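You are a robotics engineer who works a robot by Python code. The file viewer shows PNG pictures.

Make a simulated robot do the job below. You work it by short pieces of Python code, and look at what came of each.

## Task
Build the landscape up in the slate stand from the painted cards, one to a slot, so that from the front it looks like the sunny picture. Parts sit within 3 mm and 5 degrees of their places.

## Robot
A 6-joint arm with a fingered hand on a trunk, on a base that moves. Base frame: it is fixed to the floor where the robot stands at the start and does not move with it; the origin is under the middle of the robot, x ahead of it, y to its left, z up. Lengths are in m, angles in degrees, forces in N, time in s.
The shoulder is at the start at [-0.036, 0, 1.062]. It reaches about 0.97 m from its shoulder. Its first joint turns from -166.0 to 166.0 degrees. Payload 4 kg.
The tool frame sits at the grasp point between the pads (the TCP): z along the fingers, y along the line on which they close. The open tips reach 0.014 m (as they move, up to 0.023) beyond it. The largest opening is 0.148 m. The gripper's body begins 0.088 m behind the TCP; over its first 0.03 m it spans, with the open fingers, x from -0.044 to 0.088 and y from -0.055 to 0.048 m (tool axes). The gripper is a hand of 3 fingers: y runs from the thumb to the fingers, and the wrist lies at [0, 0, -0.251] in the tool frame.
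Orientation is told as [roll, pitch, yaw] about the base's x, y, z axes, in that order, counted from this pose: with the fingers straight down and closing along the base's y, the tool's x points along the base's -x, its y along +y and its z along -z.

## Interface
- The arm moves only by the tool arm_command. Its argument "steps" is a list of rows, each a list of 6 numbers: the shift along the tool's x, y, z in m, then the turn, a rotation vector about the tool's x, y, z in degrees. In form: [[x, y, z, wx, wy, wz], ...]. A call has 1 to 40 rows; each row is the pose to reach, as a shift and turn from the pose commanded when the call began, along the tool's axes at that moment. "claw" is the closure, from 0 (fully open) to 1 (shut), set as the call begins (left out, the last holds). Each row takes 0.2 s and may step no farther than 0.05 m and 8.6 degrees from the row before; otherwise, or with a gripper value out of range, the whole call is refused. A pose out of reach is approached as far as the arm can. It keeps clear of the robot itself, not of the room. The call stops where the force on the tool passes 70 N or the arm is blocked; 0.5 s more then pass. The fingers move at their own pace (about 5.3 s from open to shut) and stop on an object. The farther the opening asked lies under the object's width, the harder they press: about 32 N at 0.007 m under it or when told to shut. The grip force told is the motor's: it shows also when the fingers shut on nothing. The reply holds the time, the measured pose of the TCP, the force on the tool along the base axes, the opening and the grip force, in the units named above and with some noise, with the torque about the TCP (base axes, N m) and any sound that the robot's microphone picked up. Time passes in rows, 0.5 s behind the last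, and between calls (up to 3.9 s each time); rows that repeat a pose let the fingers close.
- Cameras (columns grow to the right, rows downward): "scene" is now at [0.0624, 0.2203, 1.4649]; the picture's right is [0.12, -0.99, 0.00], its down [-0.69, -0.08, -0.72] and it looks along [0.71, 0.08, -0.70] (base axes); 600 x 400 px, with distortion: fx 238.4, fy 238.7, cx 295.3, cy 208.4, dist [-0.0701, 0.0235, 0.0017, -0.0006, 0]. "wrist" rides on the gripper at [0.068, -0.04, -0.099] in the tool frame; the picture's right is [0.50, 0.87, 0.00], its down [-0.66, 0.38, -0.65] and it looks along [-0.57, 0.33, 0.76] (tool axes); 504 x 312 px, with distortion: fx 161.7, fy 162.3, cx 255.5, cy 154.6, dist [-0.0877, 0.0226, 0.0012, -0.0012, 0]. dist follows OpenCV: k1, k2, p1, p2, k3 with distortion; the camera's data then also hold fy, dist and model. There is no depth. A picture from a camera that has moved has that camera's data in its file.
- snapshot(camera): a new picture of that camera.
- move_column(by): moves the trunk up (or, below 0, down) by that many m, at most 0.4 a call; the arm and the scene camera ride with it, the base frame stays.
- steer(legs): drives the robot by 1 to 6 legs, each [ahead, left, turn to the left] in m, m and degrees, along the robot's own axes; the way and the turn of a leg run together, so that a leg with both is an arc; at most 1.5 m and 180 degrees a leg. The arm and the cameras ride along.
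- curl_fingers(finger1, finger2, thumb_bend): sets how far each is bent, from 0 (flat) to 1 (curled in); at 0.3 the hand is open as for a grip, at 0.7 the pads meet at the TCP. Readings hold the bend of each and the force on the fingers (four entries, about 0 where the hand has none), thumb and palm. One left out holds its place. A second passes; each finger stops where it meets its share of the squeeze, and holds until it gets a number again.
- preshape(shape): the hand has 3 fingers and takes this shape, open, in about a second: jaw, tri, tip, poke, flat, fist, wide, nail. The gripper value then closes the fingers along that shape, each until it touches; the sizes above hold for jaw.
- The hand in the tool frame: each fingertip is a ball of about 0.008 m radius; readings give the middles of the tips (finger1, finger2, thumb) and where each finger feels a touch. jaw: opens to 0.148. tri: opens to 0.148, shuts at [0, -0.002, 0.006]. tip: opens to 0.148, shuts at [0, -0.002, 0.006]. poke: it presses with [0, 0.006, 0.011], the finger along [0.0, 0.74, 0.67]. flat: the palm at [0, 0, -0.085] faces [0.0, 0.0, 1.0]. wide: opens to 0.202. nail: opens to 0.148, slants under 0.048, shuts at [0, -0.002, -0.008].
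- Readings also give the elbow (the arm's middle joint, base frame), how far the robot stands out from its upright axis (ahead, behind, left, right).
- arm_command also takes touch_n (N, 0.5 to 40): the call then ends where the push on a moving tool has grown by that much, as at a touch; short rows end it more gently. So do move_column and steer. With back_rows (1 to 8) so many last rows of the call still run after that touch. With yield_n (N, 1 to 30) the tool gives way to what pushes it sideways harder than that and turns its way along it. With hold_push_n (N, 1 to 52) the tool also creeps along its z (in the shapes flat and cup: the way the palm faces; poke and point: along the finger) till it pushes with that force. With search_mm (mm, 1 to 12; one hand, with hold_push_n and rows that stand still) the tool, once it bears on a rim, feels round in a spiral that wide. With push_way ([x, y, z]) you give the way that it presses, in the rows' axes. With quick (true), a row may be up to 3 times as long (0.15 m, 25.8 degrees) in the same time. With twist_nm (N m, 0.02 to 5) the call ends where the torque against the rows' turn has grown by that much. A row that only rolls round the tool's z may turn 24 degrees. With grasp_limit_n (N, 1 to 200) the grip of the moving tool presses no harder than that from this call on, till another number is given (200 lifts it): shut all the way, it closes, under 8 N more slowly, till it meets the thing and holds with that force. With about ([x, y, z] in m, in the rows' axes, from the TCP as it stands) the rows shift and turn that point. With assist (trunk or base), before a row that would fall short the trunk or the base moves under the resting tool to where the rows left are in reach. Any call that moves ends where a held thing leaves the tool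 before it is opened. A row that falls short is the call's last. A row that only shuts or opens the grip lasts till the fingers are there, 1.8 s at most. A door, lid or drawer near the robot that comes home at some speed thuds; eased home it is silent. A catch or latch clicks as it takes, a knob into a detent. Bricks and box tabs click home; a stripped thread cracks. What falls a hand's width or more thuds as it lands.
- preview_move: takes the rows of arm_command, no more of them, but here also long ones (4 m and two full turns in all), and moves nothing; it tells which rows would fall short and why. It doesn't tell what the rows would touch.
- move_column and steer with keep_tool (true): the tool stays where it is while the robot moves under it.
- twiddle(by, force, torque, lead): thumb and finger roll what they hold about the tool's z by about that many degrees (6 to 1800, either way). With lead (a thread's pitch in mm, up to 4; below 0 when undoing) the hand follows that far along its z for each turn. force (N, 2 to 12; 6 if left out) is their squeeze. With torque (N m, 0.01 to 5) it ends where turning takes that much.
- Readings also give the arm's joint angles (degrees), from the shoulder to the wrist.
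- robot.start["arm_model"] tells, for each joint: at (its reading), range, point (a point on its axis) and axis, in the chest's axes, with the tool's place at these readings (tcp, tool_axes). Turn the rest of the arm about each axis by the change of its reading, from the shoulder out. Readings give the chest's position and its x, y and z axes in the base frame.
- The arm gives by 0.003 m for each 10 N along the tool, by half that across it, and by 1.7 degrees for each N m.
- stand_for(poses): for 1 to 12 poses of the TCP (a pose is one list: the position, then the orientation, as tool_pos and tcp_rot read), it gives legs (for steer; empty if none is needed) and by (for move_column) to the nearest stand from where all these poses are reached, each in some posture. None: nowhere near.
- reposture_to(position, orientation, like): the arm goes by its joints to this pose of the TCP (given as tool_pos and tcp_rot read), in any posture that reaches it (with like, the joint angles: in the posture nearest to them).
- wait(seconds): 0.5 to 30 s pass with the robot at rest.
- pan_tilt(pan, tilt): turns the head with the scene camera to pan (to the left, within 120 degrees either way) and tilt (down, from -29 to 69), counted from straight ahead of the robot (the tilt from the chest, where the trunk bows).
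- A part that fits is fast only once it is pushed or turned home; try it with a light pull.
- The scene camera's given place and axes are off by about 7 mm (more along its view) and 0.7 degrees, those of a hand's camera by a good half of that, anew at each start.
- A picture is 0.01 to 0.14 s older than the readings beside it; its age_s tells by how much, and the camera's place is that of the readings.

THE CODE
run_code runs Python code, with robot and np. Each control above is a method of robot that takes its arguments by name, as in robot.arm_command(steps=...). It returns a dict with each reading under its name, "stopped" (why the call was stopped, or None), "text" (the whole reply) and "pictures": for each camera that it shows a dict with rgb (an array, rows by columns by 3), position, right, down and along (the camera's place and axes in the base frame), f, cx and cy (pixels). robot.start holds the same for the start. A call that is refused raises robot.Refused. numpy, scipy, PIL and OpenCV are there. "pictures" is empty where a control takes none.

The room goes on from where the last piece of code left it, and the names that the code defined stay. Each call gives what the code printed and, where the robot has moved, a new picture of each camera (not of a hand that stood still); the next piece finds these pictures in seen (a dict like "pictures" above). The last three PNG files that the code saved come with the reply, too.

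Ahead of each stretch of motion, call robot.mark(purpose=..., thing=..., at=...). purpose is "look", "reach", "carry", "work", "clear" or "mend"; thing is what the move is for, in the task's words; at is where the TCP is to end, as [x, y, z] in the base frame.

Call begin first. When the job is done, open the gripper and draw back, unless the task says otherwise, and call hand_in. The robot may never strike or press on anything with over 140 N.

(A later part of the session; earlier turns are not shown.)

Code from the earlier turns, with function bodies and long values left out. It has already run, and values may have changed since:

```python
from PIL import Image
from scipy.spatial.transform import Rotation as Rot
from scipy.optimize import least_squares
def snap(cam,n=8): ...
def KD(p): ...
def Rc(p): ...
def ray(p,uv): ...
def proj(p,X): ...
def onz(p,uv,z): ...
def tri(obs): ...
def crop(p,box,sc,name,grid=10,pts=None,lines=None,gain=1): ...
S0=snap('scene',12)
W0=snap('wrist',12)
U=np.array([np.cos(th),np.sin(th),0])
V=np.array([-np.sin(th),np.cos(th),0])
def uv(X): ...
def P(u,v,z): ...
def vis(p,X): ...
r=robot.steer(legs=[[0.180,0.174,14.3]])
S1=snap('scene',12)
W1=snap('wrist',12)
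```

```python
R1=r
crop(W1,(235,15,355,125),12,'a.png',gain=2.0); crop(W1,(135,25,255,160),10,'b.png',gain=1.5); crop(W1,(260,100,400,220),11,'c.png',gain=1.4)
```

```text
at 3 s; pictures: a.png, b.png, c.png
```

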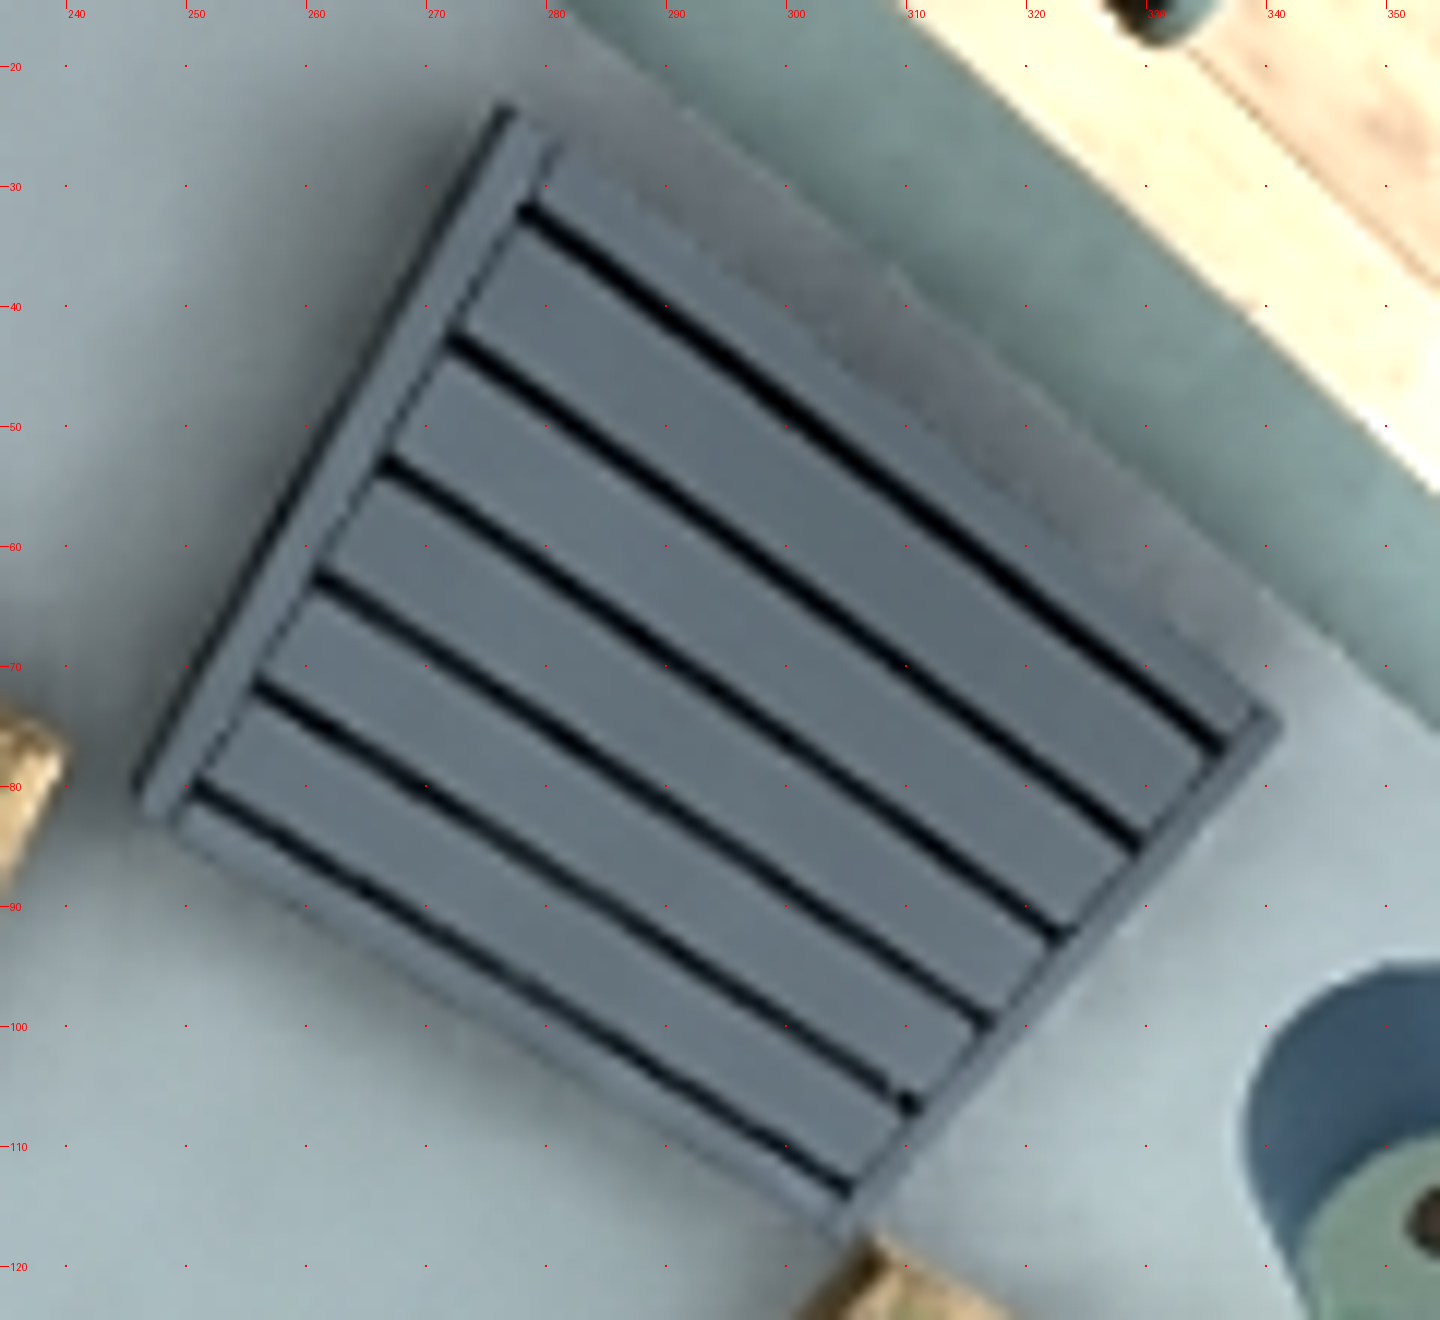

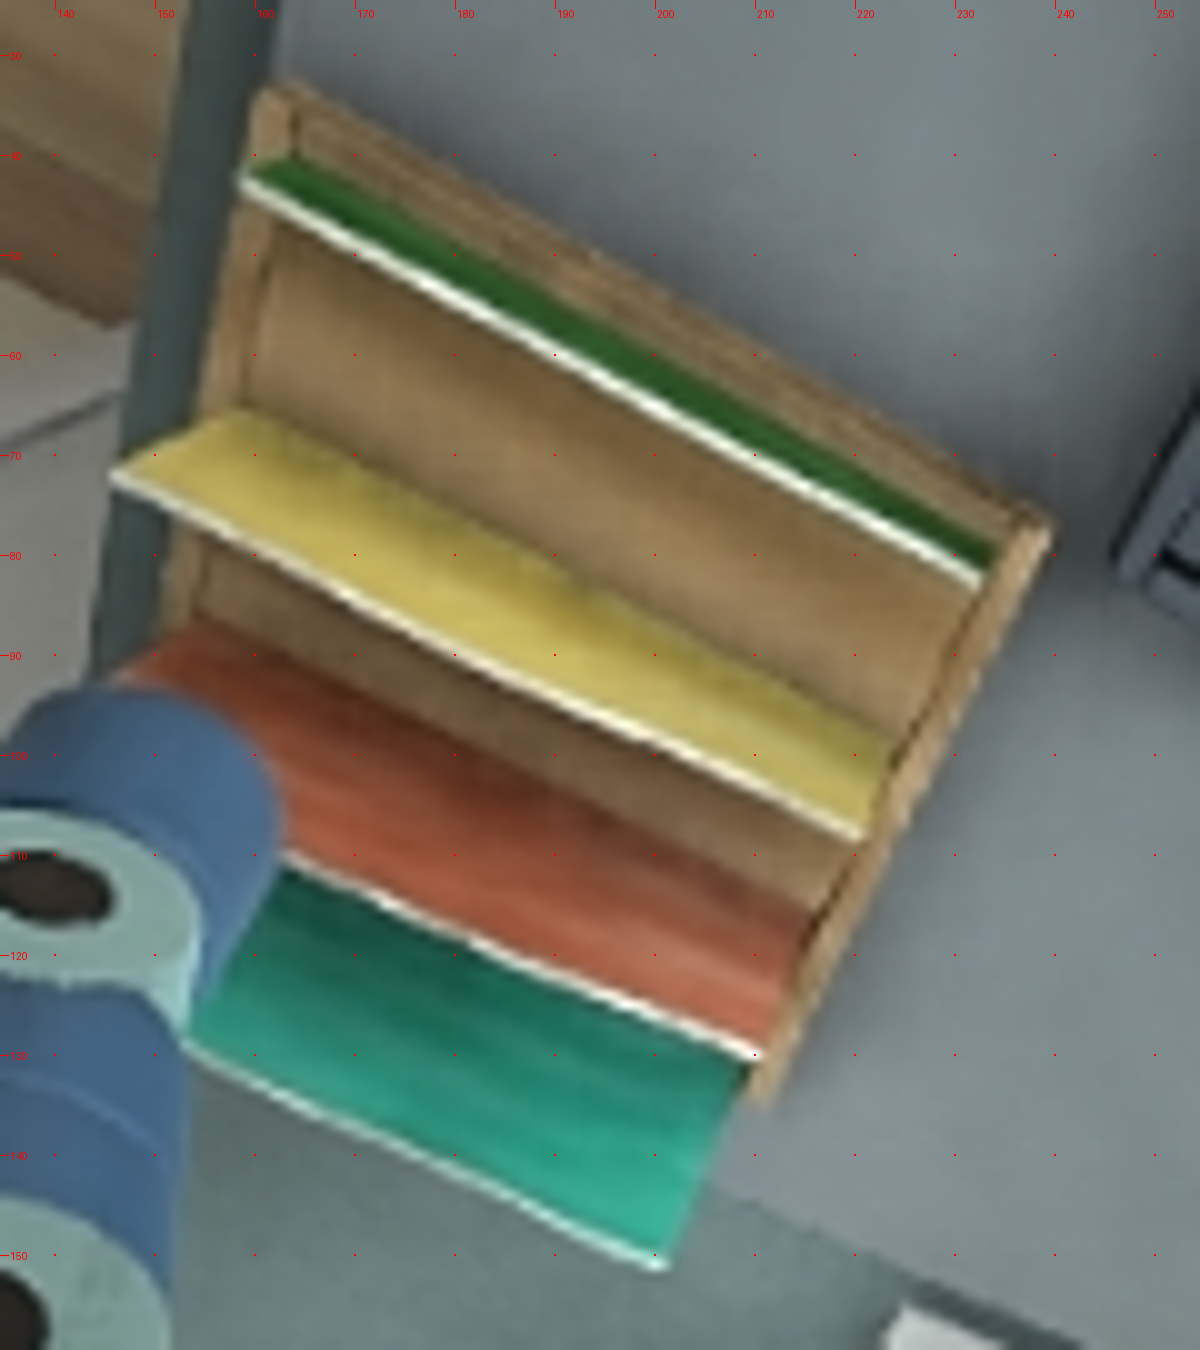

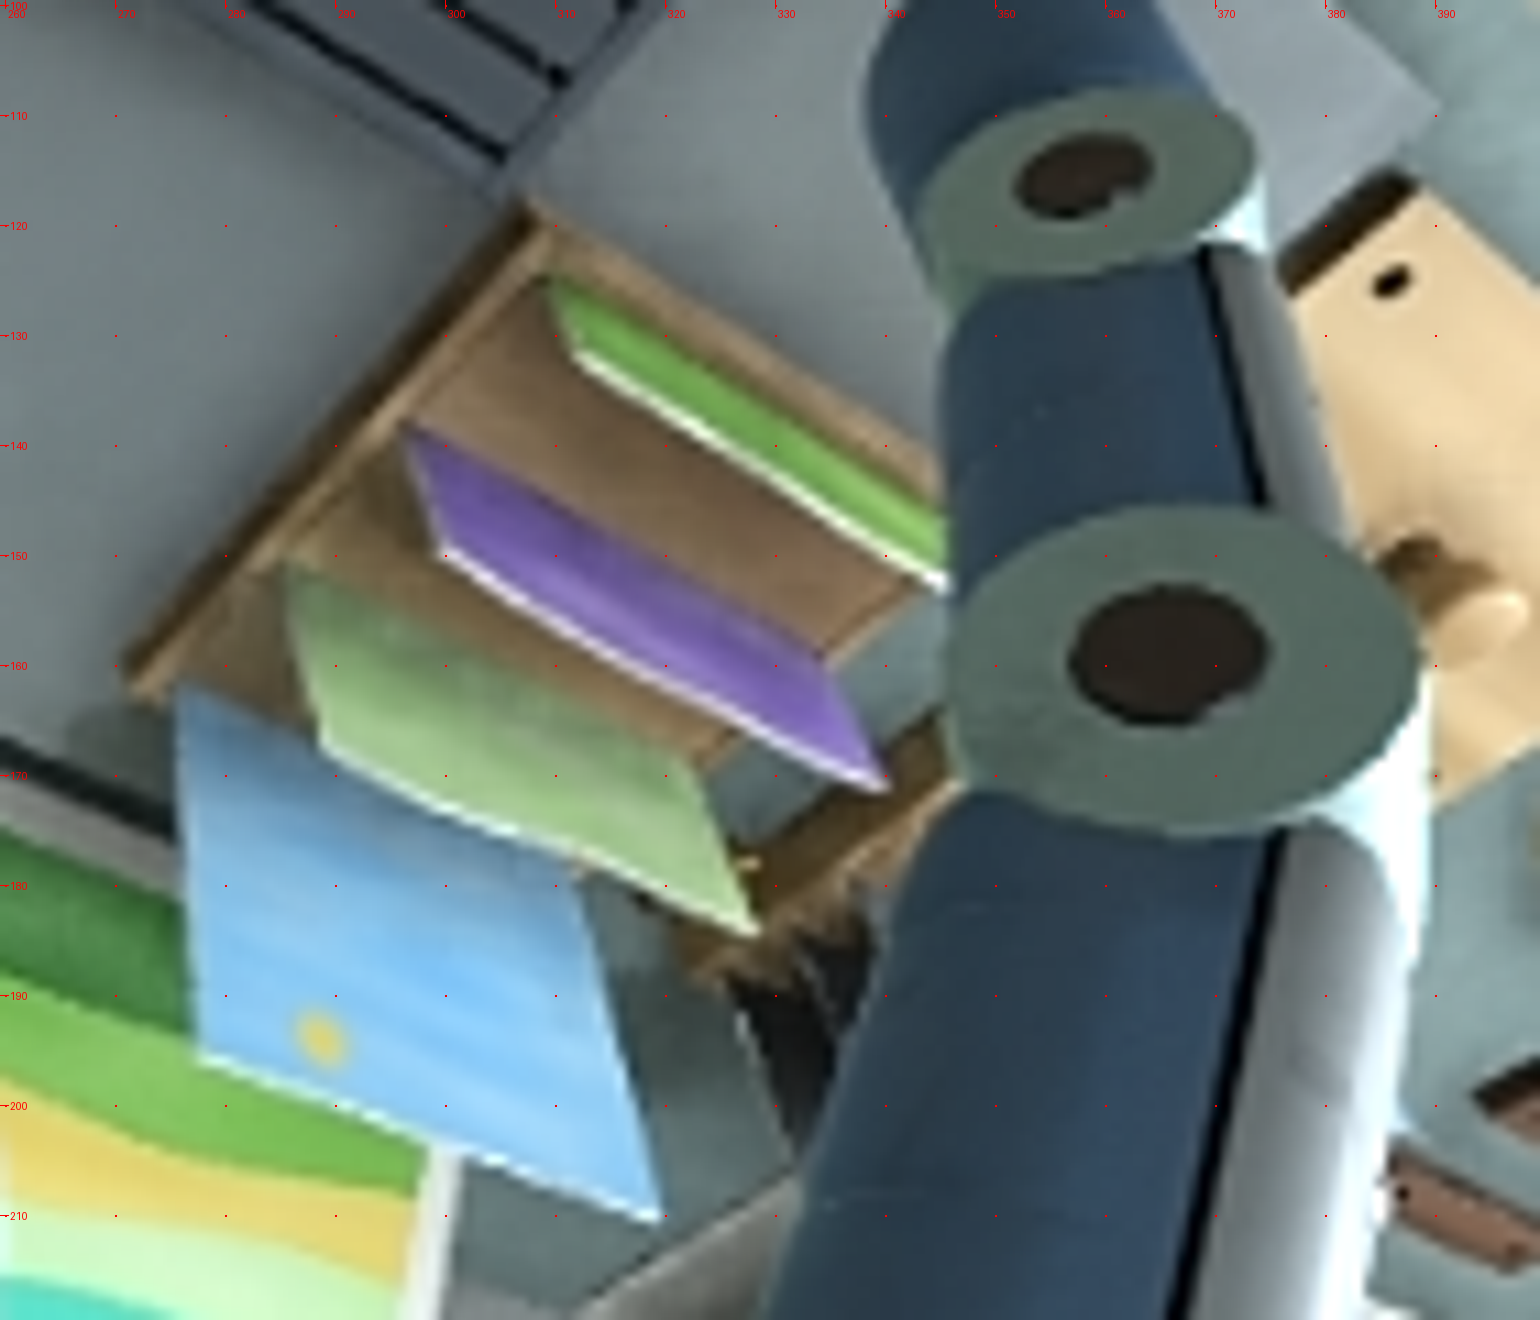

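```python
crop(S1,(275,200,365,295),13,'a.png',gain=1.2); crop(S1,(340,220,510,375),9,'b.png',gain=1.4); crop(S1,(280,140,400,240),10,'c.png',gain=1.0)
```

```text
at 3 s; pictures: a.png, b.png, c.png
```

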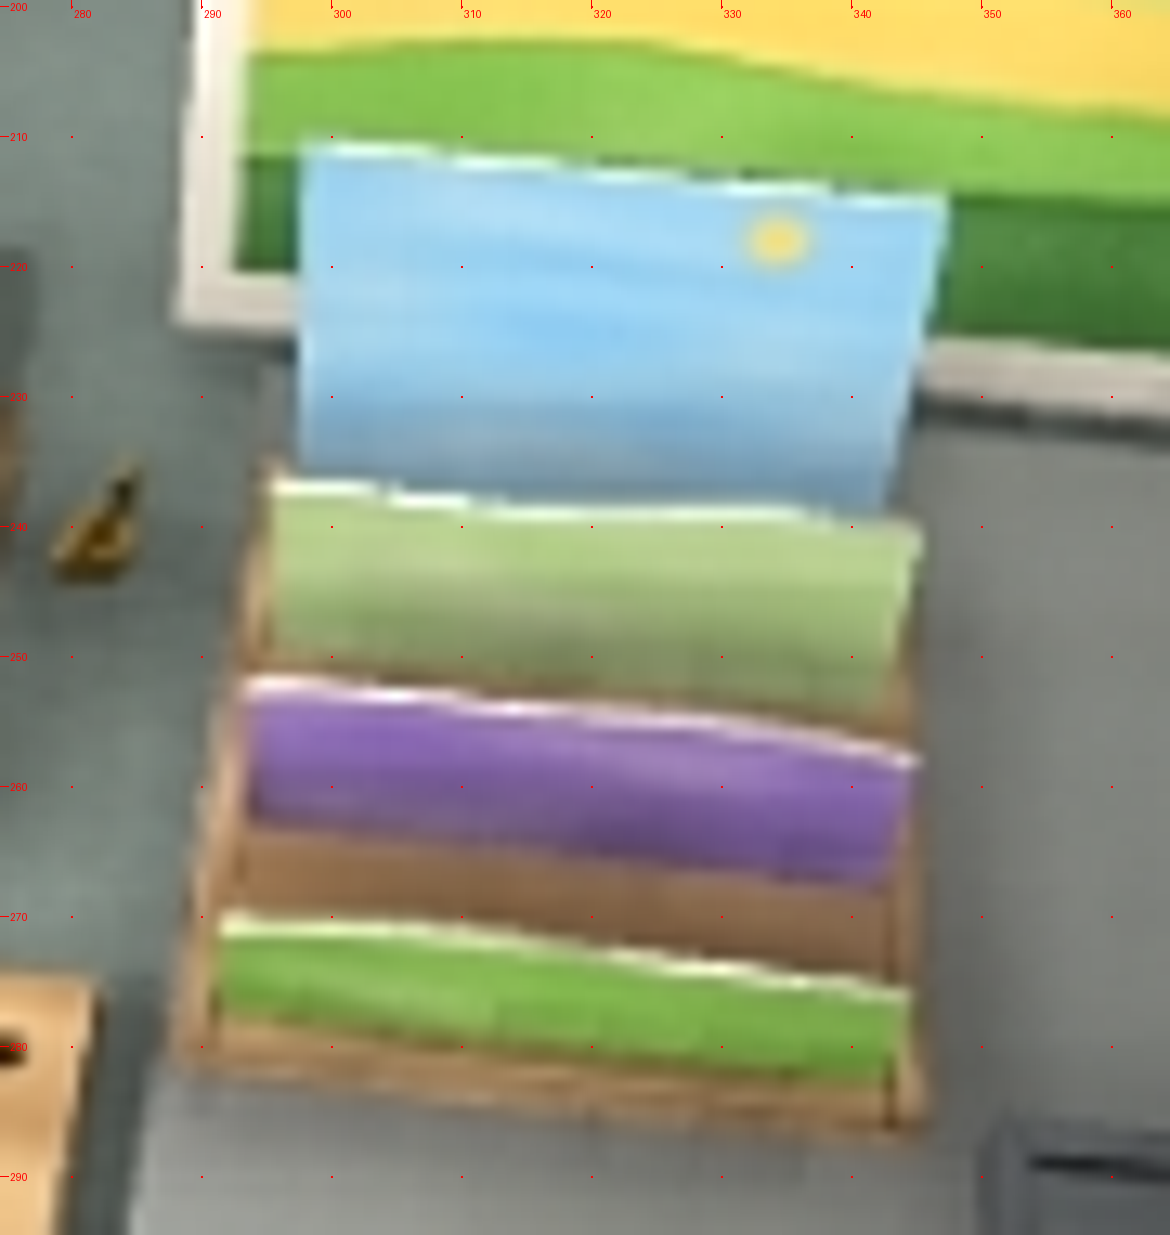

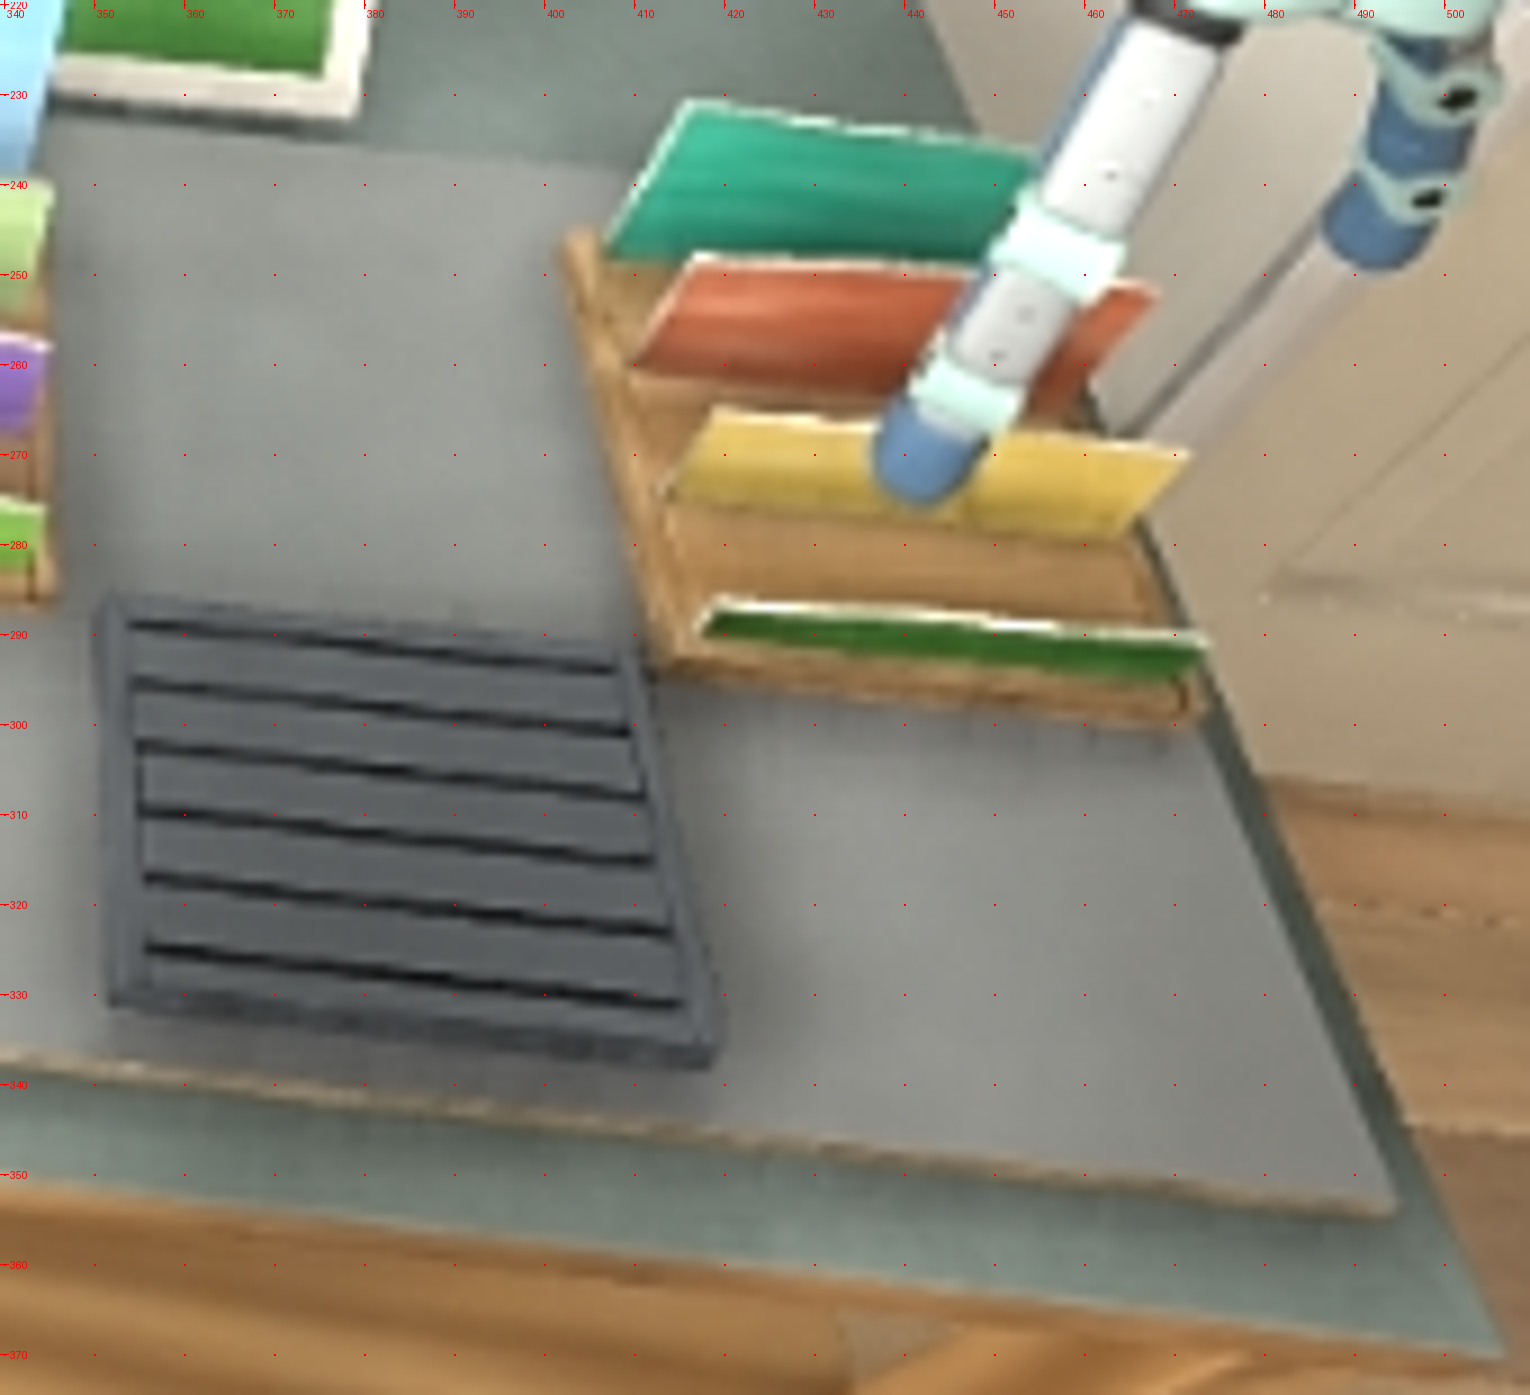

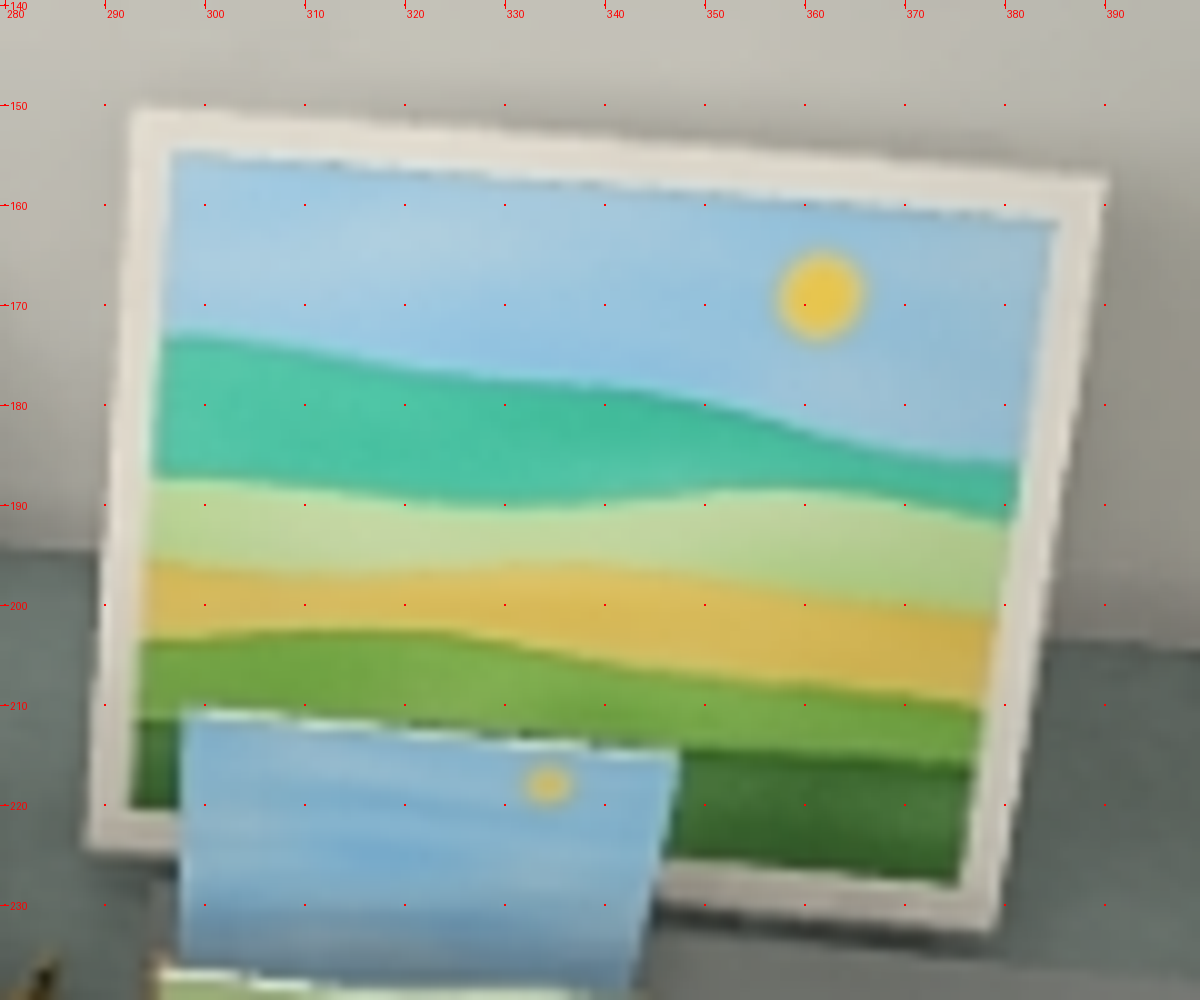

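```python
views={'S0':S0,'W0':W0,'S1':S1,'W1':W1}
obs={
'tableFR':{'S0':(383.5,278),'W0':(255.8,108.3),'S1':(507,370.3)},
'boardFR':{'S0':(375,268.5),'W0':(260.3,122.3),'S1':(494.7,353.2)},
'boardFL':{'S0':(197.3,288),'W0':(407.5,164),'S1':(278.7,328.5),'W1':(390.7,109)},
'dgR':{'S0':(358,226.7),'W0':(250.2,170.2),'S1':(473.8,290.5),'W1':(158.4,42.6)},
'dgL':{'S0':(315.3,231.2),'W0':(294.8,178),'S1':(418.5,286.4),'W1':(232.6,82.6)},
'yR':{'S0':(355.8,210.7),'W0':(246.2,187.7),'S1':(471.8,269.7),'W1':(145.6,71.9)},
'yL':{'S0':(312.6,214.7),'W0':(290.2,195.2),'S1':(419,265.2),'W1':(220.7,108.2)},
'redL':{'S0':(310.8,202),'W0':(284.5,207),'S1':(416.8,248.2),'W1':(210.7,130)},
'tealL':{'S0':(309.3,188),'W0':(279.8,220),'S1':(415.8,231),'W1':(201,151.2)},
'tealR':{'S0':(348.8,187.7),'W0':(238.7,212.3)},
'gR':{'S0':(251.6,234.4),'S1':(344.5,276),'W1':(311.5,131.7)},
'gL':{'S0':(204.6,239),'S1':(291.5,270.7)},
'pR':{'S0':(251.4,220),'S1':(345,258),'W1':(299.3,149.4)},
'pL':{'S0':(205.4,223.6),'S1':(293.3,252.2),'W1':(340.2,171.2)},
'lgR':{'S0':(250.8,206),'S1':(345.4,240.2),'W1':(288.7,167.2)},
'lgL':{'S0':(206.6,210.2),'S1':(295.3,236.8),'W1':(328.6,184.3)},
'skyR':{'S0':(249,183.8),'S1':(347.4,214.8),'W1':(277.4,195.4)},
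'skyL':{'S0':(205.3,187),'S1':(297.6,210.6),'W1':(319.6,210.4)},
'sun2':{'S0':(238.5,188.8),'S1':(334.3,218),'W1':(288.7,193.9)},
'sun':{'S0':(260.4,145.2),'W0':(301.3,264.5),'S1':(361.5,169.2),'W1':(228.9,236)},
'picTR':{'S0':(282.5,131.3),'W0':(280.6,276),'S1':(390.4,157.2),'W1':(192.5,246.3)},
'picTL':{'S1':(292.6,150.2),'W1':(291,265.5)},
's1R':{'S0':(312.4,265.2),'W0':(321,150.5),'S1':(415.2,331.2),'W1':(277.6,31.8)},
's1L':{'S0':(262.5,270.6),'S1':(355.5,324.8),'W1':(336.4,77.2)},
's6R':{'S0':(308,239.5),'W0':(305.3,174),'S1':(408.2,293.9),'W1':(250.3,79.9)},
's6L':{'S0':(261.8,243.8),'S1':(353.6,288.8),'W1':(305.4,113.9)},
}
def cal(p,c,e=None):
    q=dict(p); R=Rc(p); q['position']=p['position']+R@c[:3]; R=R@Rot.from_rotvec(c[3:6]).as_matrix()
    if e is not None: q['position']=q['position']+e[:3]; R=Rot.from_rotvec(e[3:]).as_matrix()@R
    q['right'],q['down'],q['along']=R.T; return q
R0=np.diag([-1.,1,-1])
def Rtool(rpy): return Rot.from_euler('xyz',rpy,degrees=True).as_matrix()@R0
def BA(obs,views,sp=.0005,sr=.001,verbose=True):
    names=list(obs); vn=list(views)
    X0=np.array([tri([(views[v],o) for v,o in obs[n].items()])[0] for n in names])
    def unpack(x): return x[:6],x[6:12],x[12:12+6*len(vn)].reshape(-1,6),x[12+6*len(vn):].reshape(-1,3)
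    def f(x):
        cs,cw,E,X=unpack(x); res=[cs[:3]/.005,cs[3:]/.008,cw[:3]/.003,cw[3:]/.005,(E/[sp,sp,sp,sr,sr,sr]).ravel()]
        for i,v in enumerate(vn):
            q=cal(views[v],cs if v[0]=='S' else cw,E[i]); idx=[j for j,n in enumerate(names) if v in obs[n]]
            res.append(((proj(q,X[idx])-np.array([obs[names[j]][v] for j in idx]))/.3).ravel())
        g=lambda n:X[names.index(n)]
        res.append(np.array([g('boardFR')[2]-g('boardFL')[2],g('skyR')[2]-g('skyL')[2],g('s1R')[2]-g('s6R')[2],g('s1L')[2]-g('s6L')[2]])/.0005)
        return np.concatenate(res)
    o=least_squares(f,np.r_[np.zeros(12+6*len(vn)),X0.ravel()],loss='soft_l1',x_scale=.001)
    cs,cw,E,X=unpack(o.x); sd=np.sqrt(np.diag(np.linalg.inv(o.jac.T@o.jac)))
    if verbose:
        print('cost',o.cost,len(o.fun),len(o.x)); print('cs',cs,sd[:6]); print('cw',cw,sd[6:12]); print(E)
        for n,x_,s_ in zip(names,X,unpack(sd)[3]): print(n,uv(x_)[0],s_)
    return cs,cw,E,dict(zip(names,X))
cs,cw,E,X=BA(obs,views)
for p,rr in((W0,robot.start),(W1,R1)):
    Rt=Rtool(rr['tcp_rot']); print(Rt.T@(p['position']-rr['tool_pos']),(Rt.T@Rc(p)).T.ravel())
tips=np.array(R1['fingertips'])@Rtool(R1['tcp_rot']).T+R1['tool_pos']
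print(proj(W1,tips),proj(cal(W1,cw),tips),proj(S1,tips),proj(cal(S1,cs),tips))
```

```text
cost 34.68650888531759 212 114
cs [ 0.0152 -0.0034 -0.004   0.0149 -0.0049 -0.0071] [0.0033 0.0042 0.0027 0.0051 0.0034 0.0035]
cw [ 0.0006 -0.0029  0.0002  0.0026  0.0029 -0.0118] [0.003  0.0041 0.0028 0.0037 0.0034 0.0042]
[[-0.0002 -0.      0.0001 -0.0002  0.0001  0.0002]
 [-0.0001  0.0001  0.0001  0.0004  0.0006  0.0003]
 [ 0.0002  0.     -0.0001  0.0003 -0.0002 -0.    ]
 [ 0.0001 -0.0001 -0.0002 -0.0004 -0.0007 -0.0001]]
tableFR [ 0.4544 -0.1356  0.8152] [0.0045 0.0036 0.0038]
boardFR [ 0.4845 -0.1148  0.827 ] [0.0045 0.0036 0.0037]
boardFL [0.4837 0.4254 0.827 ] [0.0034 0.0033 0.0037]
dgR [ 0.6302 -0.1015  0.8638] [0.0045 0.0039 0.0039]
dgL [0.6306 0.049  0.8577] [0.0042 0.0037 0.0039]
yR [ 0.6795 -0.1015  0.8933] [0.0047 0.004  0.004 ]
yL [0.6786 0.049  0.8917] [0.0043 0.0038 0.0039]
redL [0.7291 0.0491 0.9058] [0.0044 0.004  0.004 ]
tealL [0.7761 0.0487 0.93  ] [0.0046 0.0041 0.0041]
tealR [ 0.7751 -0.1001  0.9236] [0.0057 0.0043 0.0047]
gR [0.6299 0.2613 0.8756] [0.0038 0.0036 0.0038]
gL [0.6266 0.4112 0.8778] [0.0046 0.004  0.0057]
pR [0.6798 0.2608 0.8911] [0.0039 0.0038 0.0039]
pL [0.6785 0.4124 0.8946] [0.0038 0.0038 0.0039]
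lgR [0.7288 0.2614 0.9114] [0.004  0.0039 0.004 ]
lgL [0.7281 0.4125 0.9069] [0.0039 0.004  0.004 ]
skyR [0.7867 0.2615 0.9624] [0.0041 0.0041 0.0039]
skyL [0.7861 0.4122 0.9624] [0.0039 0.0042 0.0039]
sun2 [0.7844 0.2994 0.9458] [0.0041 0.0041 0.004 ]
sun [0.9647 0.2142 1.0124] [0.005  0.0047 0.0043]
picTR [0.9855 0.1244 1.0539] [0.0052 0.0047 0.0044]
picTL [0.9896 0.4552 1.0519] [0.0048 0.005  0.0043]
s1R [0.5094 0.0798 0.8465] [0.0039 0.0034 0.0037]
s1L [0.5085 0.2316 0.848 ] [0.0036 0.0033 0.0037]
s6R [0.61   0.0789 0.8468] [0.0041 0.0036 0.0037]
s6L [0.6091 0.2317 0.848 ] [0.0039 0.0036 0.0037]
[ 0.0684 -0.0397 -0.0998] [ 0.5008  0.8656  0.0015 -0.6525  0.3786 -0.6564 -0.5687  0.3278  0.7544]
[ 0.0677 -0.0389 -0.0998] [ 0.5003  0.8659 -0.001  -0.6559  0.3782 -0.6533 -0.5653  0.3275  0.7571]
[[359.8503  95.1479]
 [254.9678 200.24  ]
 [149.5993  93.877 ]] [[359.3677 100.9377]
 [253.4471 203.1873]
 [148.6372  97.0813]] [[450.6395 265.7393]
 [429.1622 210.4737]
 [500.8258 240.7527]] [[442.7129 272.0899]
 [423.0021 216.391 ]
 [493.9517 247.2626]]
at 3 s; pictures: none, as the robot has not moved
```

```python
def ball(p,c,r=.008,n=40):
    d=c-p['position'];D=np.linalg.norm(d);d/=D
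    a=np.cross(d,[1,0,0.1]);a/=np.linalg.norm(a);b=np.cross(d,a);t=np.linspace(0,2*np.pi,n)
    return proj(p,c-d*r*r/D+r*np.sqrt(1-r*r/D/D)*(np.outer(np.cos(t),a)+np.outer(np.sin(t),b)))
q=cal(W1,cw); L=[ball(q,t) for t in tips]
crop(W1,(100,80,180,180),7,'t1.png',gain=1.6,lines=L);crop(W1,(320,80,400,180),7,'t2.png',gain=1.6,lines=L);crop(W1,(230,190,275,240),14,'t3.png',gain=1.6,lines=L)
def join(fs,name):
    ims=[Image.open(f) for f in fs]; o=Image.new('RGB',(sum(i.width for i in ims),max(i.height for i in ims)));x=0
    for i in ims:o.paste(i,(x,0));x+=i.width
    o.save(name)
    import os
    for f in fs: os.remove(f)
join(['t1.png','t2.png','t3.png'],'a.png')
q=cal(S1,cs); crop(S1,(410,190,520,285),10,'b.png',lines=[ball(q,t) for t in tips])
```

```text
at 3 s; pictures: a.png, b.png
```

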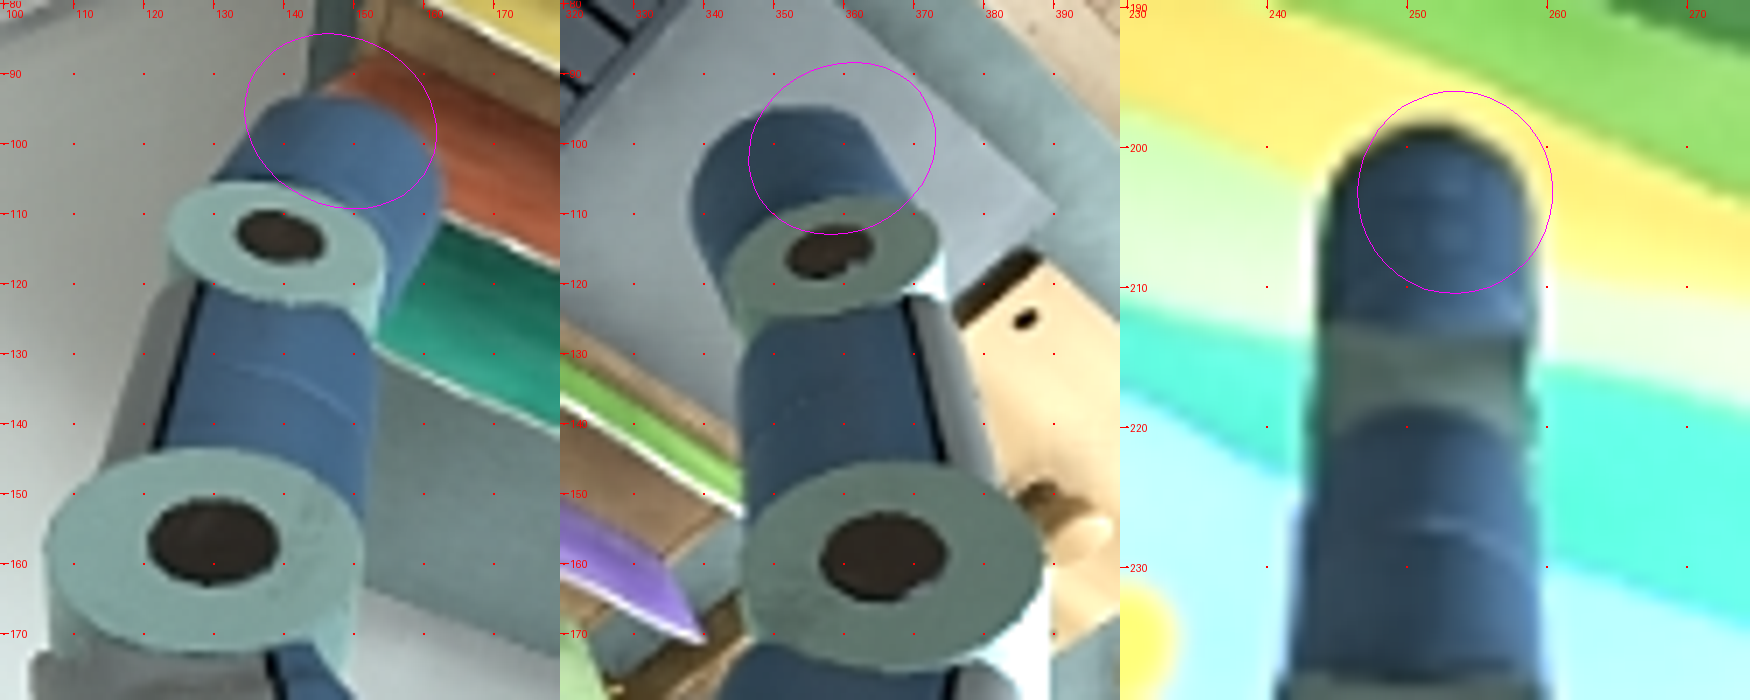

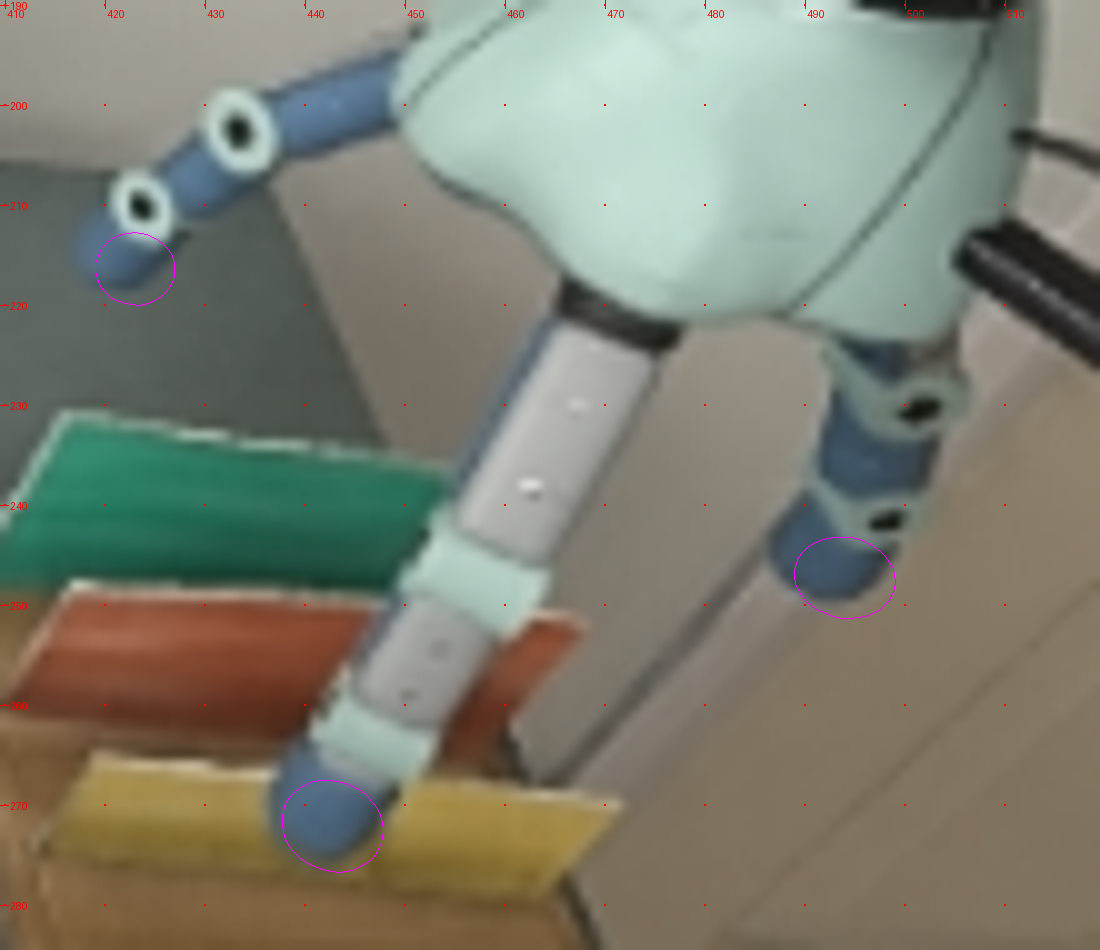

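```python
for a,b in((S0,W0),(S1,W1)): print(Rc(a).T@(b['position']-a['position']),Rot.from_matrix(Rc(a).T@Rc(b)).as_rotvec())
am=robot.start['arm_model']; CA=np.array(robot.start['chest axes']).T
print(CA@am['tcp']+robot.start['chest position'], (CA@np.array(am['tool_axes']).T).T@Rc(W0))
def blob(p,c,rad,dark=True):
    g=p['rgb'].mean(2); yy,xx=np.mgrid[:g.shape[0],:g.shape[1]]
    m=((xx-c[0])/rad[0])**2+((yy-c[1])/rad[1])**2<1
    lo,hi=np.percentile(g[m],[5,80]); w=np.clip((hi-g)/(hi-lo)*2-.5,0,1)*m
    return np.array([(w*xx).sum(),(w*yy).sum()])/w.sum()
caps={('W','th',0):blob(W1,(139.5,113.3),(9.5,6)),('W','th',1):blob(W1,(130,157),(14,10)),('W','f1',0):blob(W1,(358,115.5),(9.5,6)),('W','f1',1):blob(W1,(365.7,159),(14,10)),
('S','f2',0):blob(S1,(423.6,210),(2.4,2.6)),('S','f2',1):blob(S1,(433.3,202.6),(2.8,3)),('S','th',0):blob(S1,(498,241.6),(3,2)),('S','th',1):blob(S1,(501.4,230.4),(3.5,2.5))}
print(caps)
```

```text
[0.3579 0.0318 0.3359] [-0.398   0.1162  2.8158]
[0.3582 0.0316 0.3359] [-0.3987  0.1201  2.8169]
[ 0.3894 -0.0701  1.1077] [[ 0.5007 -0.6538 -0.5673]
 [ 0.8656  0.3785  0.3278]
 [ 0.0004 -0.6552  0.7555]]
{('W', 'th', 0): array([139.4853, 113.4233]), ('W', 'th', 1): array([130.0096, 157.0202]), ('W', 'f1', 0): array([357.9285, 115.4807]), ('W', 'f1', 1): array([365.5634, 159.0554]), ('S', 'f2', 0): array([423.6555, 210.1635]), ('S', 'f2', 1): array([433.3287, 202.7562]), ('S', 'th', 0): array([498.3304, 241.5929]), ('S', 'th', 1): array([501.6128, 230.6299])}
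at 3 s; pictures: none, as the robot has not moved
```

```python
ca,sa=.7555,.6552; h=np.array([-np.sqrt(3)/2,.5,0]); n_=np.hypot(ca,sa); ca/=n_; sa/=n_
RM=np.array([[.5,np.sqrt(3)/2,0],h*ca-[0,0,sa],h*sa+[0,0,ca]]).T; TM=np.array([.0684,-.0395,-.0997])
def toolof(p,e=None):
    q=cal(p,np.zeros(6),e); Rt=Rc(q)@RM.T; return q['position']-Rt@TM,Rt
WT={k:W1[k] for k in('f','fy','cx','cy','dist')}; WT['position']=TM; WT['right'],WT['down'],WT['along']=RM.T
ft0=np.array(R1['fingertips']); FI={'f1':0,'f2':1,'th':2}
def cappt(f,side,c):
    e=ft0[FI[f]]*[1,1,0]; e=e/np.linalg.norm(e); t=np.cross([0,0,1],e); return e*c[0]+t*side*c[1]+[0,0,c[2]]
side={('W','th'):1,('W','f1'):-1,('S','f2'):-1,('S','th'):1}
tipS={'f2':(421.3,214.4),'f1':(441.6,270.4),'th':(491.9,244.7)}
def handres(cs,cw,hp,eS,eW):
    res=[]; qw=cal(WT,cw); qs=cal(S1,cs,eS); pt,Rt=toolof(W1,eW)
    for (c,f,j),o in caps.items():
        x=cappt(f,side[c,f],hp[3*j:3*j+3])
        res+=list((proj(qw,x)[0]-o)/.2 if c=='W' else (proj(qs,pt+Rt@x)[0]-o)/.25)
    for f,o in tipS.items(): res+=list((proj(qs,pt+Rt@cappt(f,0,[hp[6],0,hp[7]]))[0]-o)/.4)
    res+=list((proj(qw,cappt('f2',0,[hp[6],0,hp[7]]))[0]-(251.3,205.6))/[.25,.6])
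    res+=list((proj(qw,cappt('f2',0,hp[0:3]))[0]-(251.0,216.5))/[.25,4]); res+=list((proj(qw,cappt('f2',0,hp[3:6]))[0]-(250.2,241))/[.3,4])
    res+=[(hp[6]-.0818)/.0015,(hp[7]-.0053)/.0015]
    return np.array(res)
def BA(obs,views,sp=.0004,sr=.001,verbose=True):
    names=list(obs); vn=list(views)
    X0=np.array([tri([(views[v],o) for v,o in obs[n].items()])[0] for n in names])
    def unpack(x): return x[:6],x[6:12],x[12:20],x[20:20+6*len(vn)].reshape(-1,6),x[20+6*len(vn):].reshape(-1,3)
    def f(x):
        cs,cw,hp,E,X=unpack(x); res=[cs[:3]/.007,cs[3:]/.01,cw[:3]/.003,cw[3:]/.006,(E/[sp,sp,sp,sr,sr,sr]).ravel()]
        for i,v in enumerate(vn):
            q=cal(views[v],cs if v[0]=='S' else cw,E[i]); idx=[j for j,n in enumerate(names) if v in obs[n]]
            res.append(((proj(q,X[idx])-np.array([obs[names[j]][v] for j in idx]))/.3).ravel())
        g=lambda n:X[names.index(n)]
        res.append(np.array([g('boardFR')[2]-g('boardFL')[2],g('skyR')[2]-g('skyL')[2],g('s1R')[2]-g('s6R')[2],g('s1L')[2]-g('s6L')[2]])/.0005)
        res.append(handres(cs,cw,hp,E[vn.index('S1')],E[vn.index('W1')]))
        return np.concatenate(res)
    o=least_squares(f,np.r_[np.zeros(12),[.082,.009,-.01,.075,.01,-.04,.0818,.0053],np.zeros(6*len(vn)),X0.ravel()],loss='soft_l1',x_scale=.001)
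    cs,cw,hp,E,X=unpack(o.x); sd=np.sqrt(np.diag(np.linalg.inv(o.jac.T@o.jac)))
    if verbose:
        print('cost',o.cost,len(o.fun),len(o.x)); print('cs',cs,sd[:6]); print('cw',cw,sd[6:12]); print('hp',hp,sd[12:20]); print(E); print(np.round(o.fun[-30:],1))
        for n,x_,s_ in zip(names,X,unpack(sd)[4]): print(n,uv(x_)[0],s_)
    return cs,cw,hp,E,dict(zip(names,X))
cs,cw,hp,E,X=BA(obs,views)
```

```text
cost 45.71820629154686 242 122
cs [ 0.0161 -0.0051 -0.0073  0.0077 -0.0048 -0.0019] [0.0021 0.0023 0.002  0.0036 0.0028 0.0018]
cw [ 0.003  -0.0068 -0.0038  0.0041  0.0068 -0.0047] [0.0003 0.0011 0.0014 0.0026 0.0024 0.0009]
hp [ 0.0766  0.0101 -0.0175  0.0655  0.0095 -0.0473  0.0821  0.0056] [0.0008 0.001  0.002  0.0006 0.001  0.0018 0.0006 0.0015]
[[-0.0002 -0.      0.0001 -0.0004  0.0002  0.0004]
 [-0.      0.0002 -0.      0.      0.0008  0.0004]
 [ 0.0002  0.     -0.0001  0.0005 -0.0002 -0.0004]
 [ 0.     -0.0002 -0.     -0.0005 -0.0013 -0.    ]]
[ 2.4 -0.5 -1.6  0.2  1.6  0.3 -1.2 -0.3  0.4 -0.6 -0.1  0.5  0.  -0.1 -0.5 -0.4  0.6  0.6 -1.8 -0.7  0.3  0.9  0.4  0.7 -0.   1.5  0.3  2.   0.2
  0.2]
tableFR [ 0.4456 -0.1331  0.8188] [0.0014 0.0009 0.0024]
boardFR [ 0.4754 -0.1123  0.8311] [0.0014 0.001  0.0023]
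boardFL [0.4774 0.4254 0.8313] [0.0015 0.0015 0.0023]
dgR [ 0.6214 -0.0997  0.8653] [0.0013 0.0009 0.0023]
dgL [0.6221 0.0498 0.8603] [0.0013 0.0008 0.0024]
yR [ 0.6704 -0.1     0.8948] [0.0018 0.001  0.0026]
yL [0.67   0.0496 0.8938] [0.0014 0.0009 0.0023]
redL [0.7203 0.0494 0.9076] [0.0017 0.001  0.0024]
tealL [0.7672 0.0488 0.9313] [0.0018 0.0009 0.0024]
tealR [ 0.7657 -0.0992  0.9241] [0.0034 0.0012 0.0032]
gR [0.6224 0.261  0.8786] [0.0014 0.0012 0.0023]
gL [0.6198 0.4103 0.8815] [0.003  0.0021 0.0047]
pR [0.6721 0.2603 0.8938] [0.0014 0.0013 0.0023]
pL [0.6712 0.4112 0.8981] [0.0015 0.0017 0.0024]
lgR [0.721  0.2607 0.9138] [0.0016 0.0014 0.0024]
lgL [0.7206 0.411  0.9101] [0.0016 0.0018 0.0025]
skyR [0.7786 0.2602 0.9645] [0.0016 0.0013 0.0022]
skyL [0.779  0.4106 0.9646] [0.0016 0.0019 0.0022]
sun2 [0.7766 0.2982 0.9479] [0.0017 0.0015 0.0023]
sun [0.9554 0.2124 1.0131] [0.0027 0.0017 0.0025]
picTR [0.9764 0.1229 1.0539] [0.0027 0.0013 0.0025]
picTL [0.9811 0.4518 1.0533] [0.0025 0.0025 0.0026]
s1R [0.5018 0.0808 0.8495] [0.0011 0.0008 0.0021]
s1L [0.5014 0.232  0.8515] [0.0013 0.001  0.0021]
s6R [0.6017 0.0797 0.8497] [0.0013 0.0009 0.0021]
s6L [0.6013 0.2317 0.8514] [0.0014 0.0011 0.0021]
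at 3 s; pictures: none, as the robot has not moved
```

```python
from scipy.spatial.transform import Slerp
cmd=dict(zip('pR',toolof(W1)))
def rows_for(poses):
    return [list(map(float,np.r_[cmd['R'].T@(np.array(p)-cmd['p']),np.degrees(Rot.from_matrix(cmd['R'].T@R).as_rotvec())])) for p,R in poses]
def line(p1,R1_,n,ease=True):
    p1=np.array(p1); rv=Rot.from_matrix(cmd['R'].T@R1_).as_rotvec(); out=[]
    for i in range(1,n+1):
        s=i/n; s=(1-np.cos(np.pi*s))/2 if ease else s
        out.append((cmd['p']+s*(p1-cmd['p']),cmd['R']@Rot.from_rotvec(s*rv).as_matrix()))
    return out
LOG=[]
def run(poses,**kw):
    r=robot.arm_command(steps=rows_for(poses),**kw)
    cmd['p'],cmd['R']=np.array(poses[-1][0]),poses[-1][1]
    LOG.append((dict(cmd),{k:v for k,v in r.items() if k!='pictures'}))
    print('t',r['time'],'stop',r['stopped'],'uv',uv(np.array(r['tool_pos']))[0],'rot',r['tcp_rot'],'F',r['force'],'M',r['moment'],'w',r['grip_width'],'gf',r['grasp_force'],r['finger forces'])
    return r
def RY(dy=0,about_u=0,about_v=0):
    return Rot.from_rotvec(np.radians(about_u*U+about_v*V)).as_matrix()@Rtool([0,0,-75.7+dy])
tg=P(.625,-.025,.965)
ps=line(tg,RY(),18)
print(robot.preview_move(steps=rows_for(ps))['text'])
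print(robot.preview_move(steps=rows_for([(P(*a),RY()) for a in [(.625,-.025,.965),(.625,-.025,.86),(.505,.156,.90),(.505,.156,.865),(.782,.336,1.0),(.782,.336,.96),(.605,.156,1.0),(.77,-.025,.98),(.77,-.025,.92)]]))['text'])
```

```text
every row is in reach
fingertips at the last pose, as now bent (base frame): [[0.634, 0.209, 0.96], [0.669, 0.072, 0.96], [0.533, 0.11, 0.96]]
every row is in reach
fingertips at the last pose, as now bent (base frame): [[0.775, 0.245, 0.915], [0.81, 0.108, 0.915], [0.673, 0.146, 0.915]]
at 3 s; pictures: scene, wrist
```

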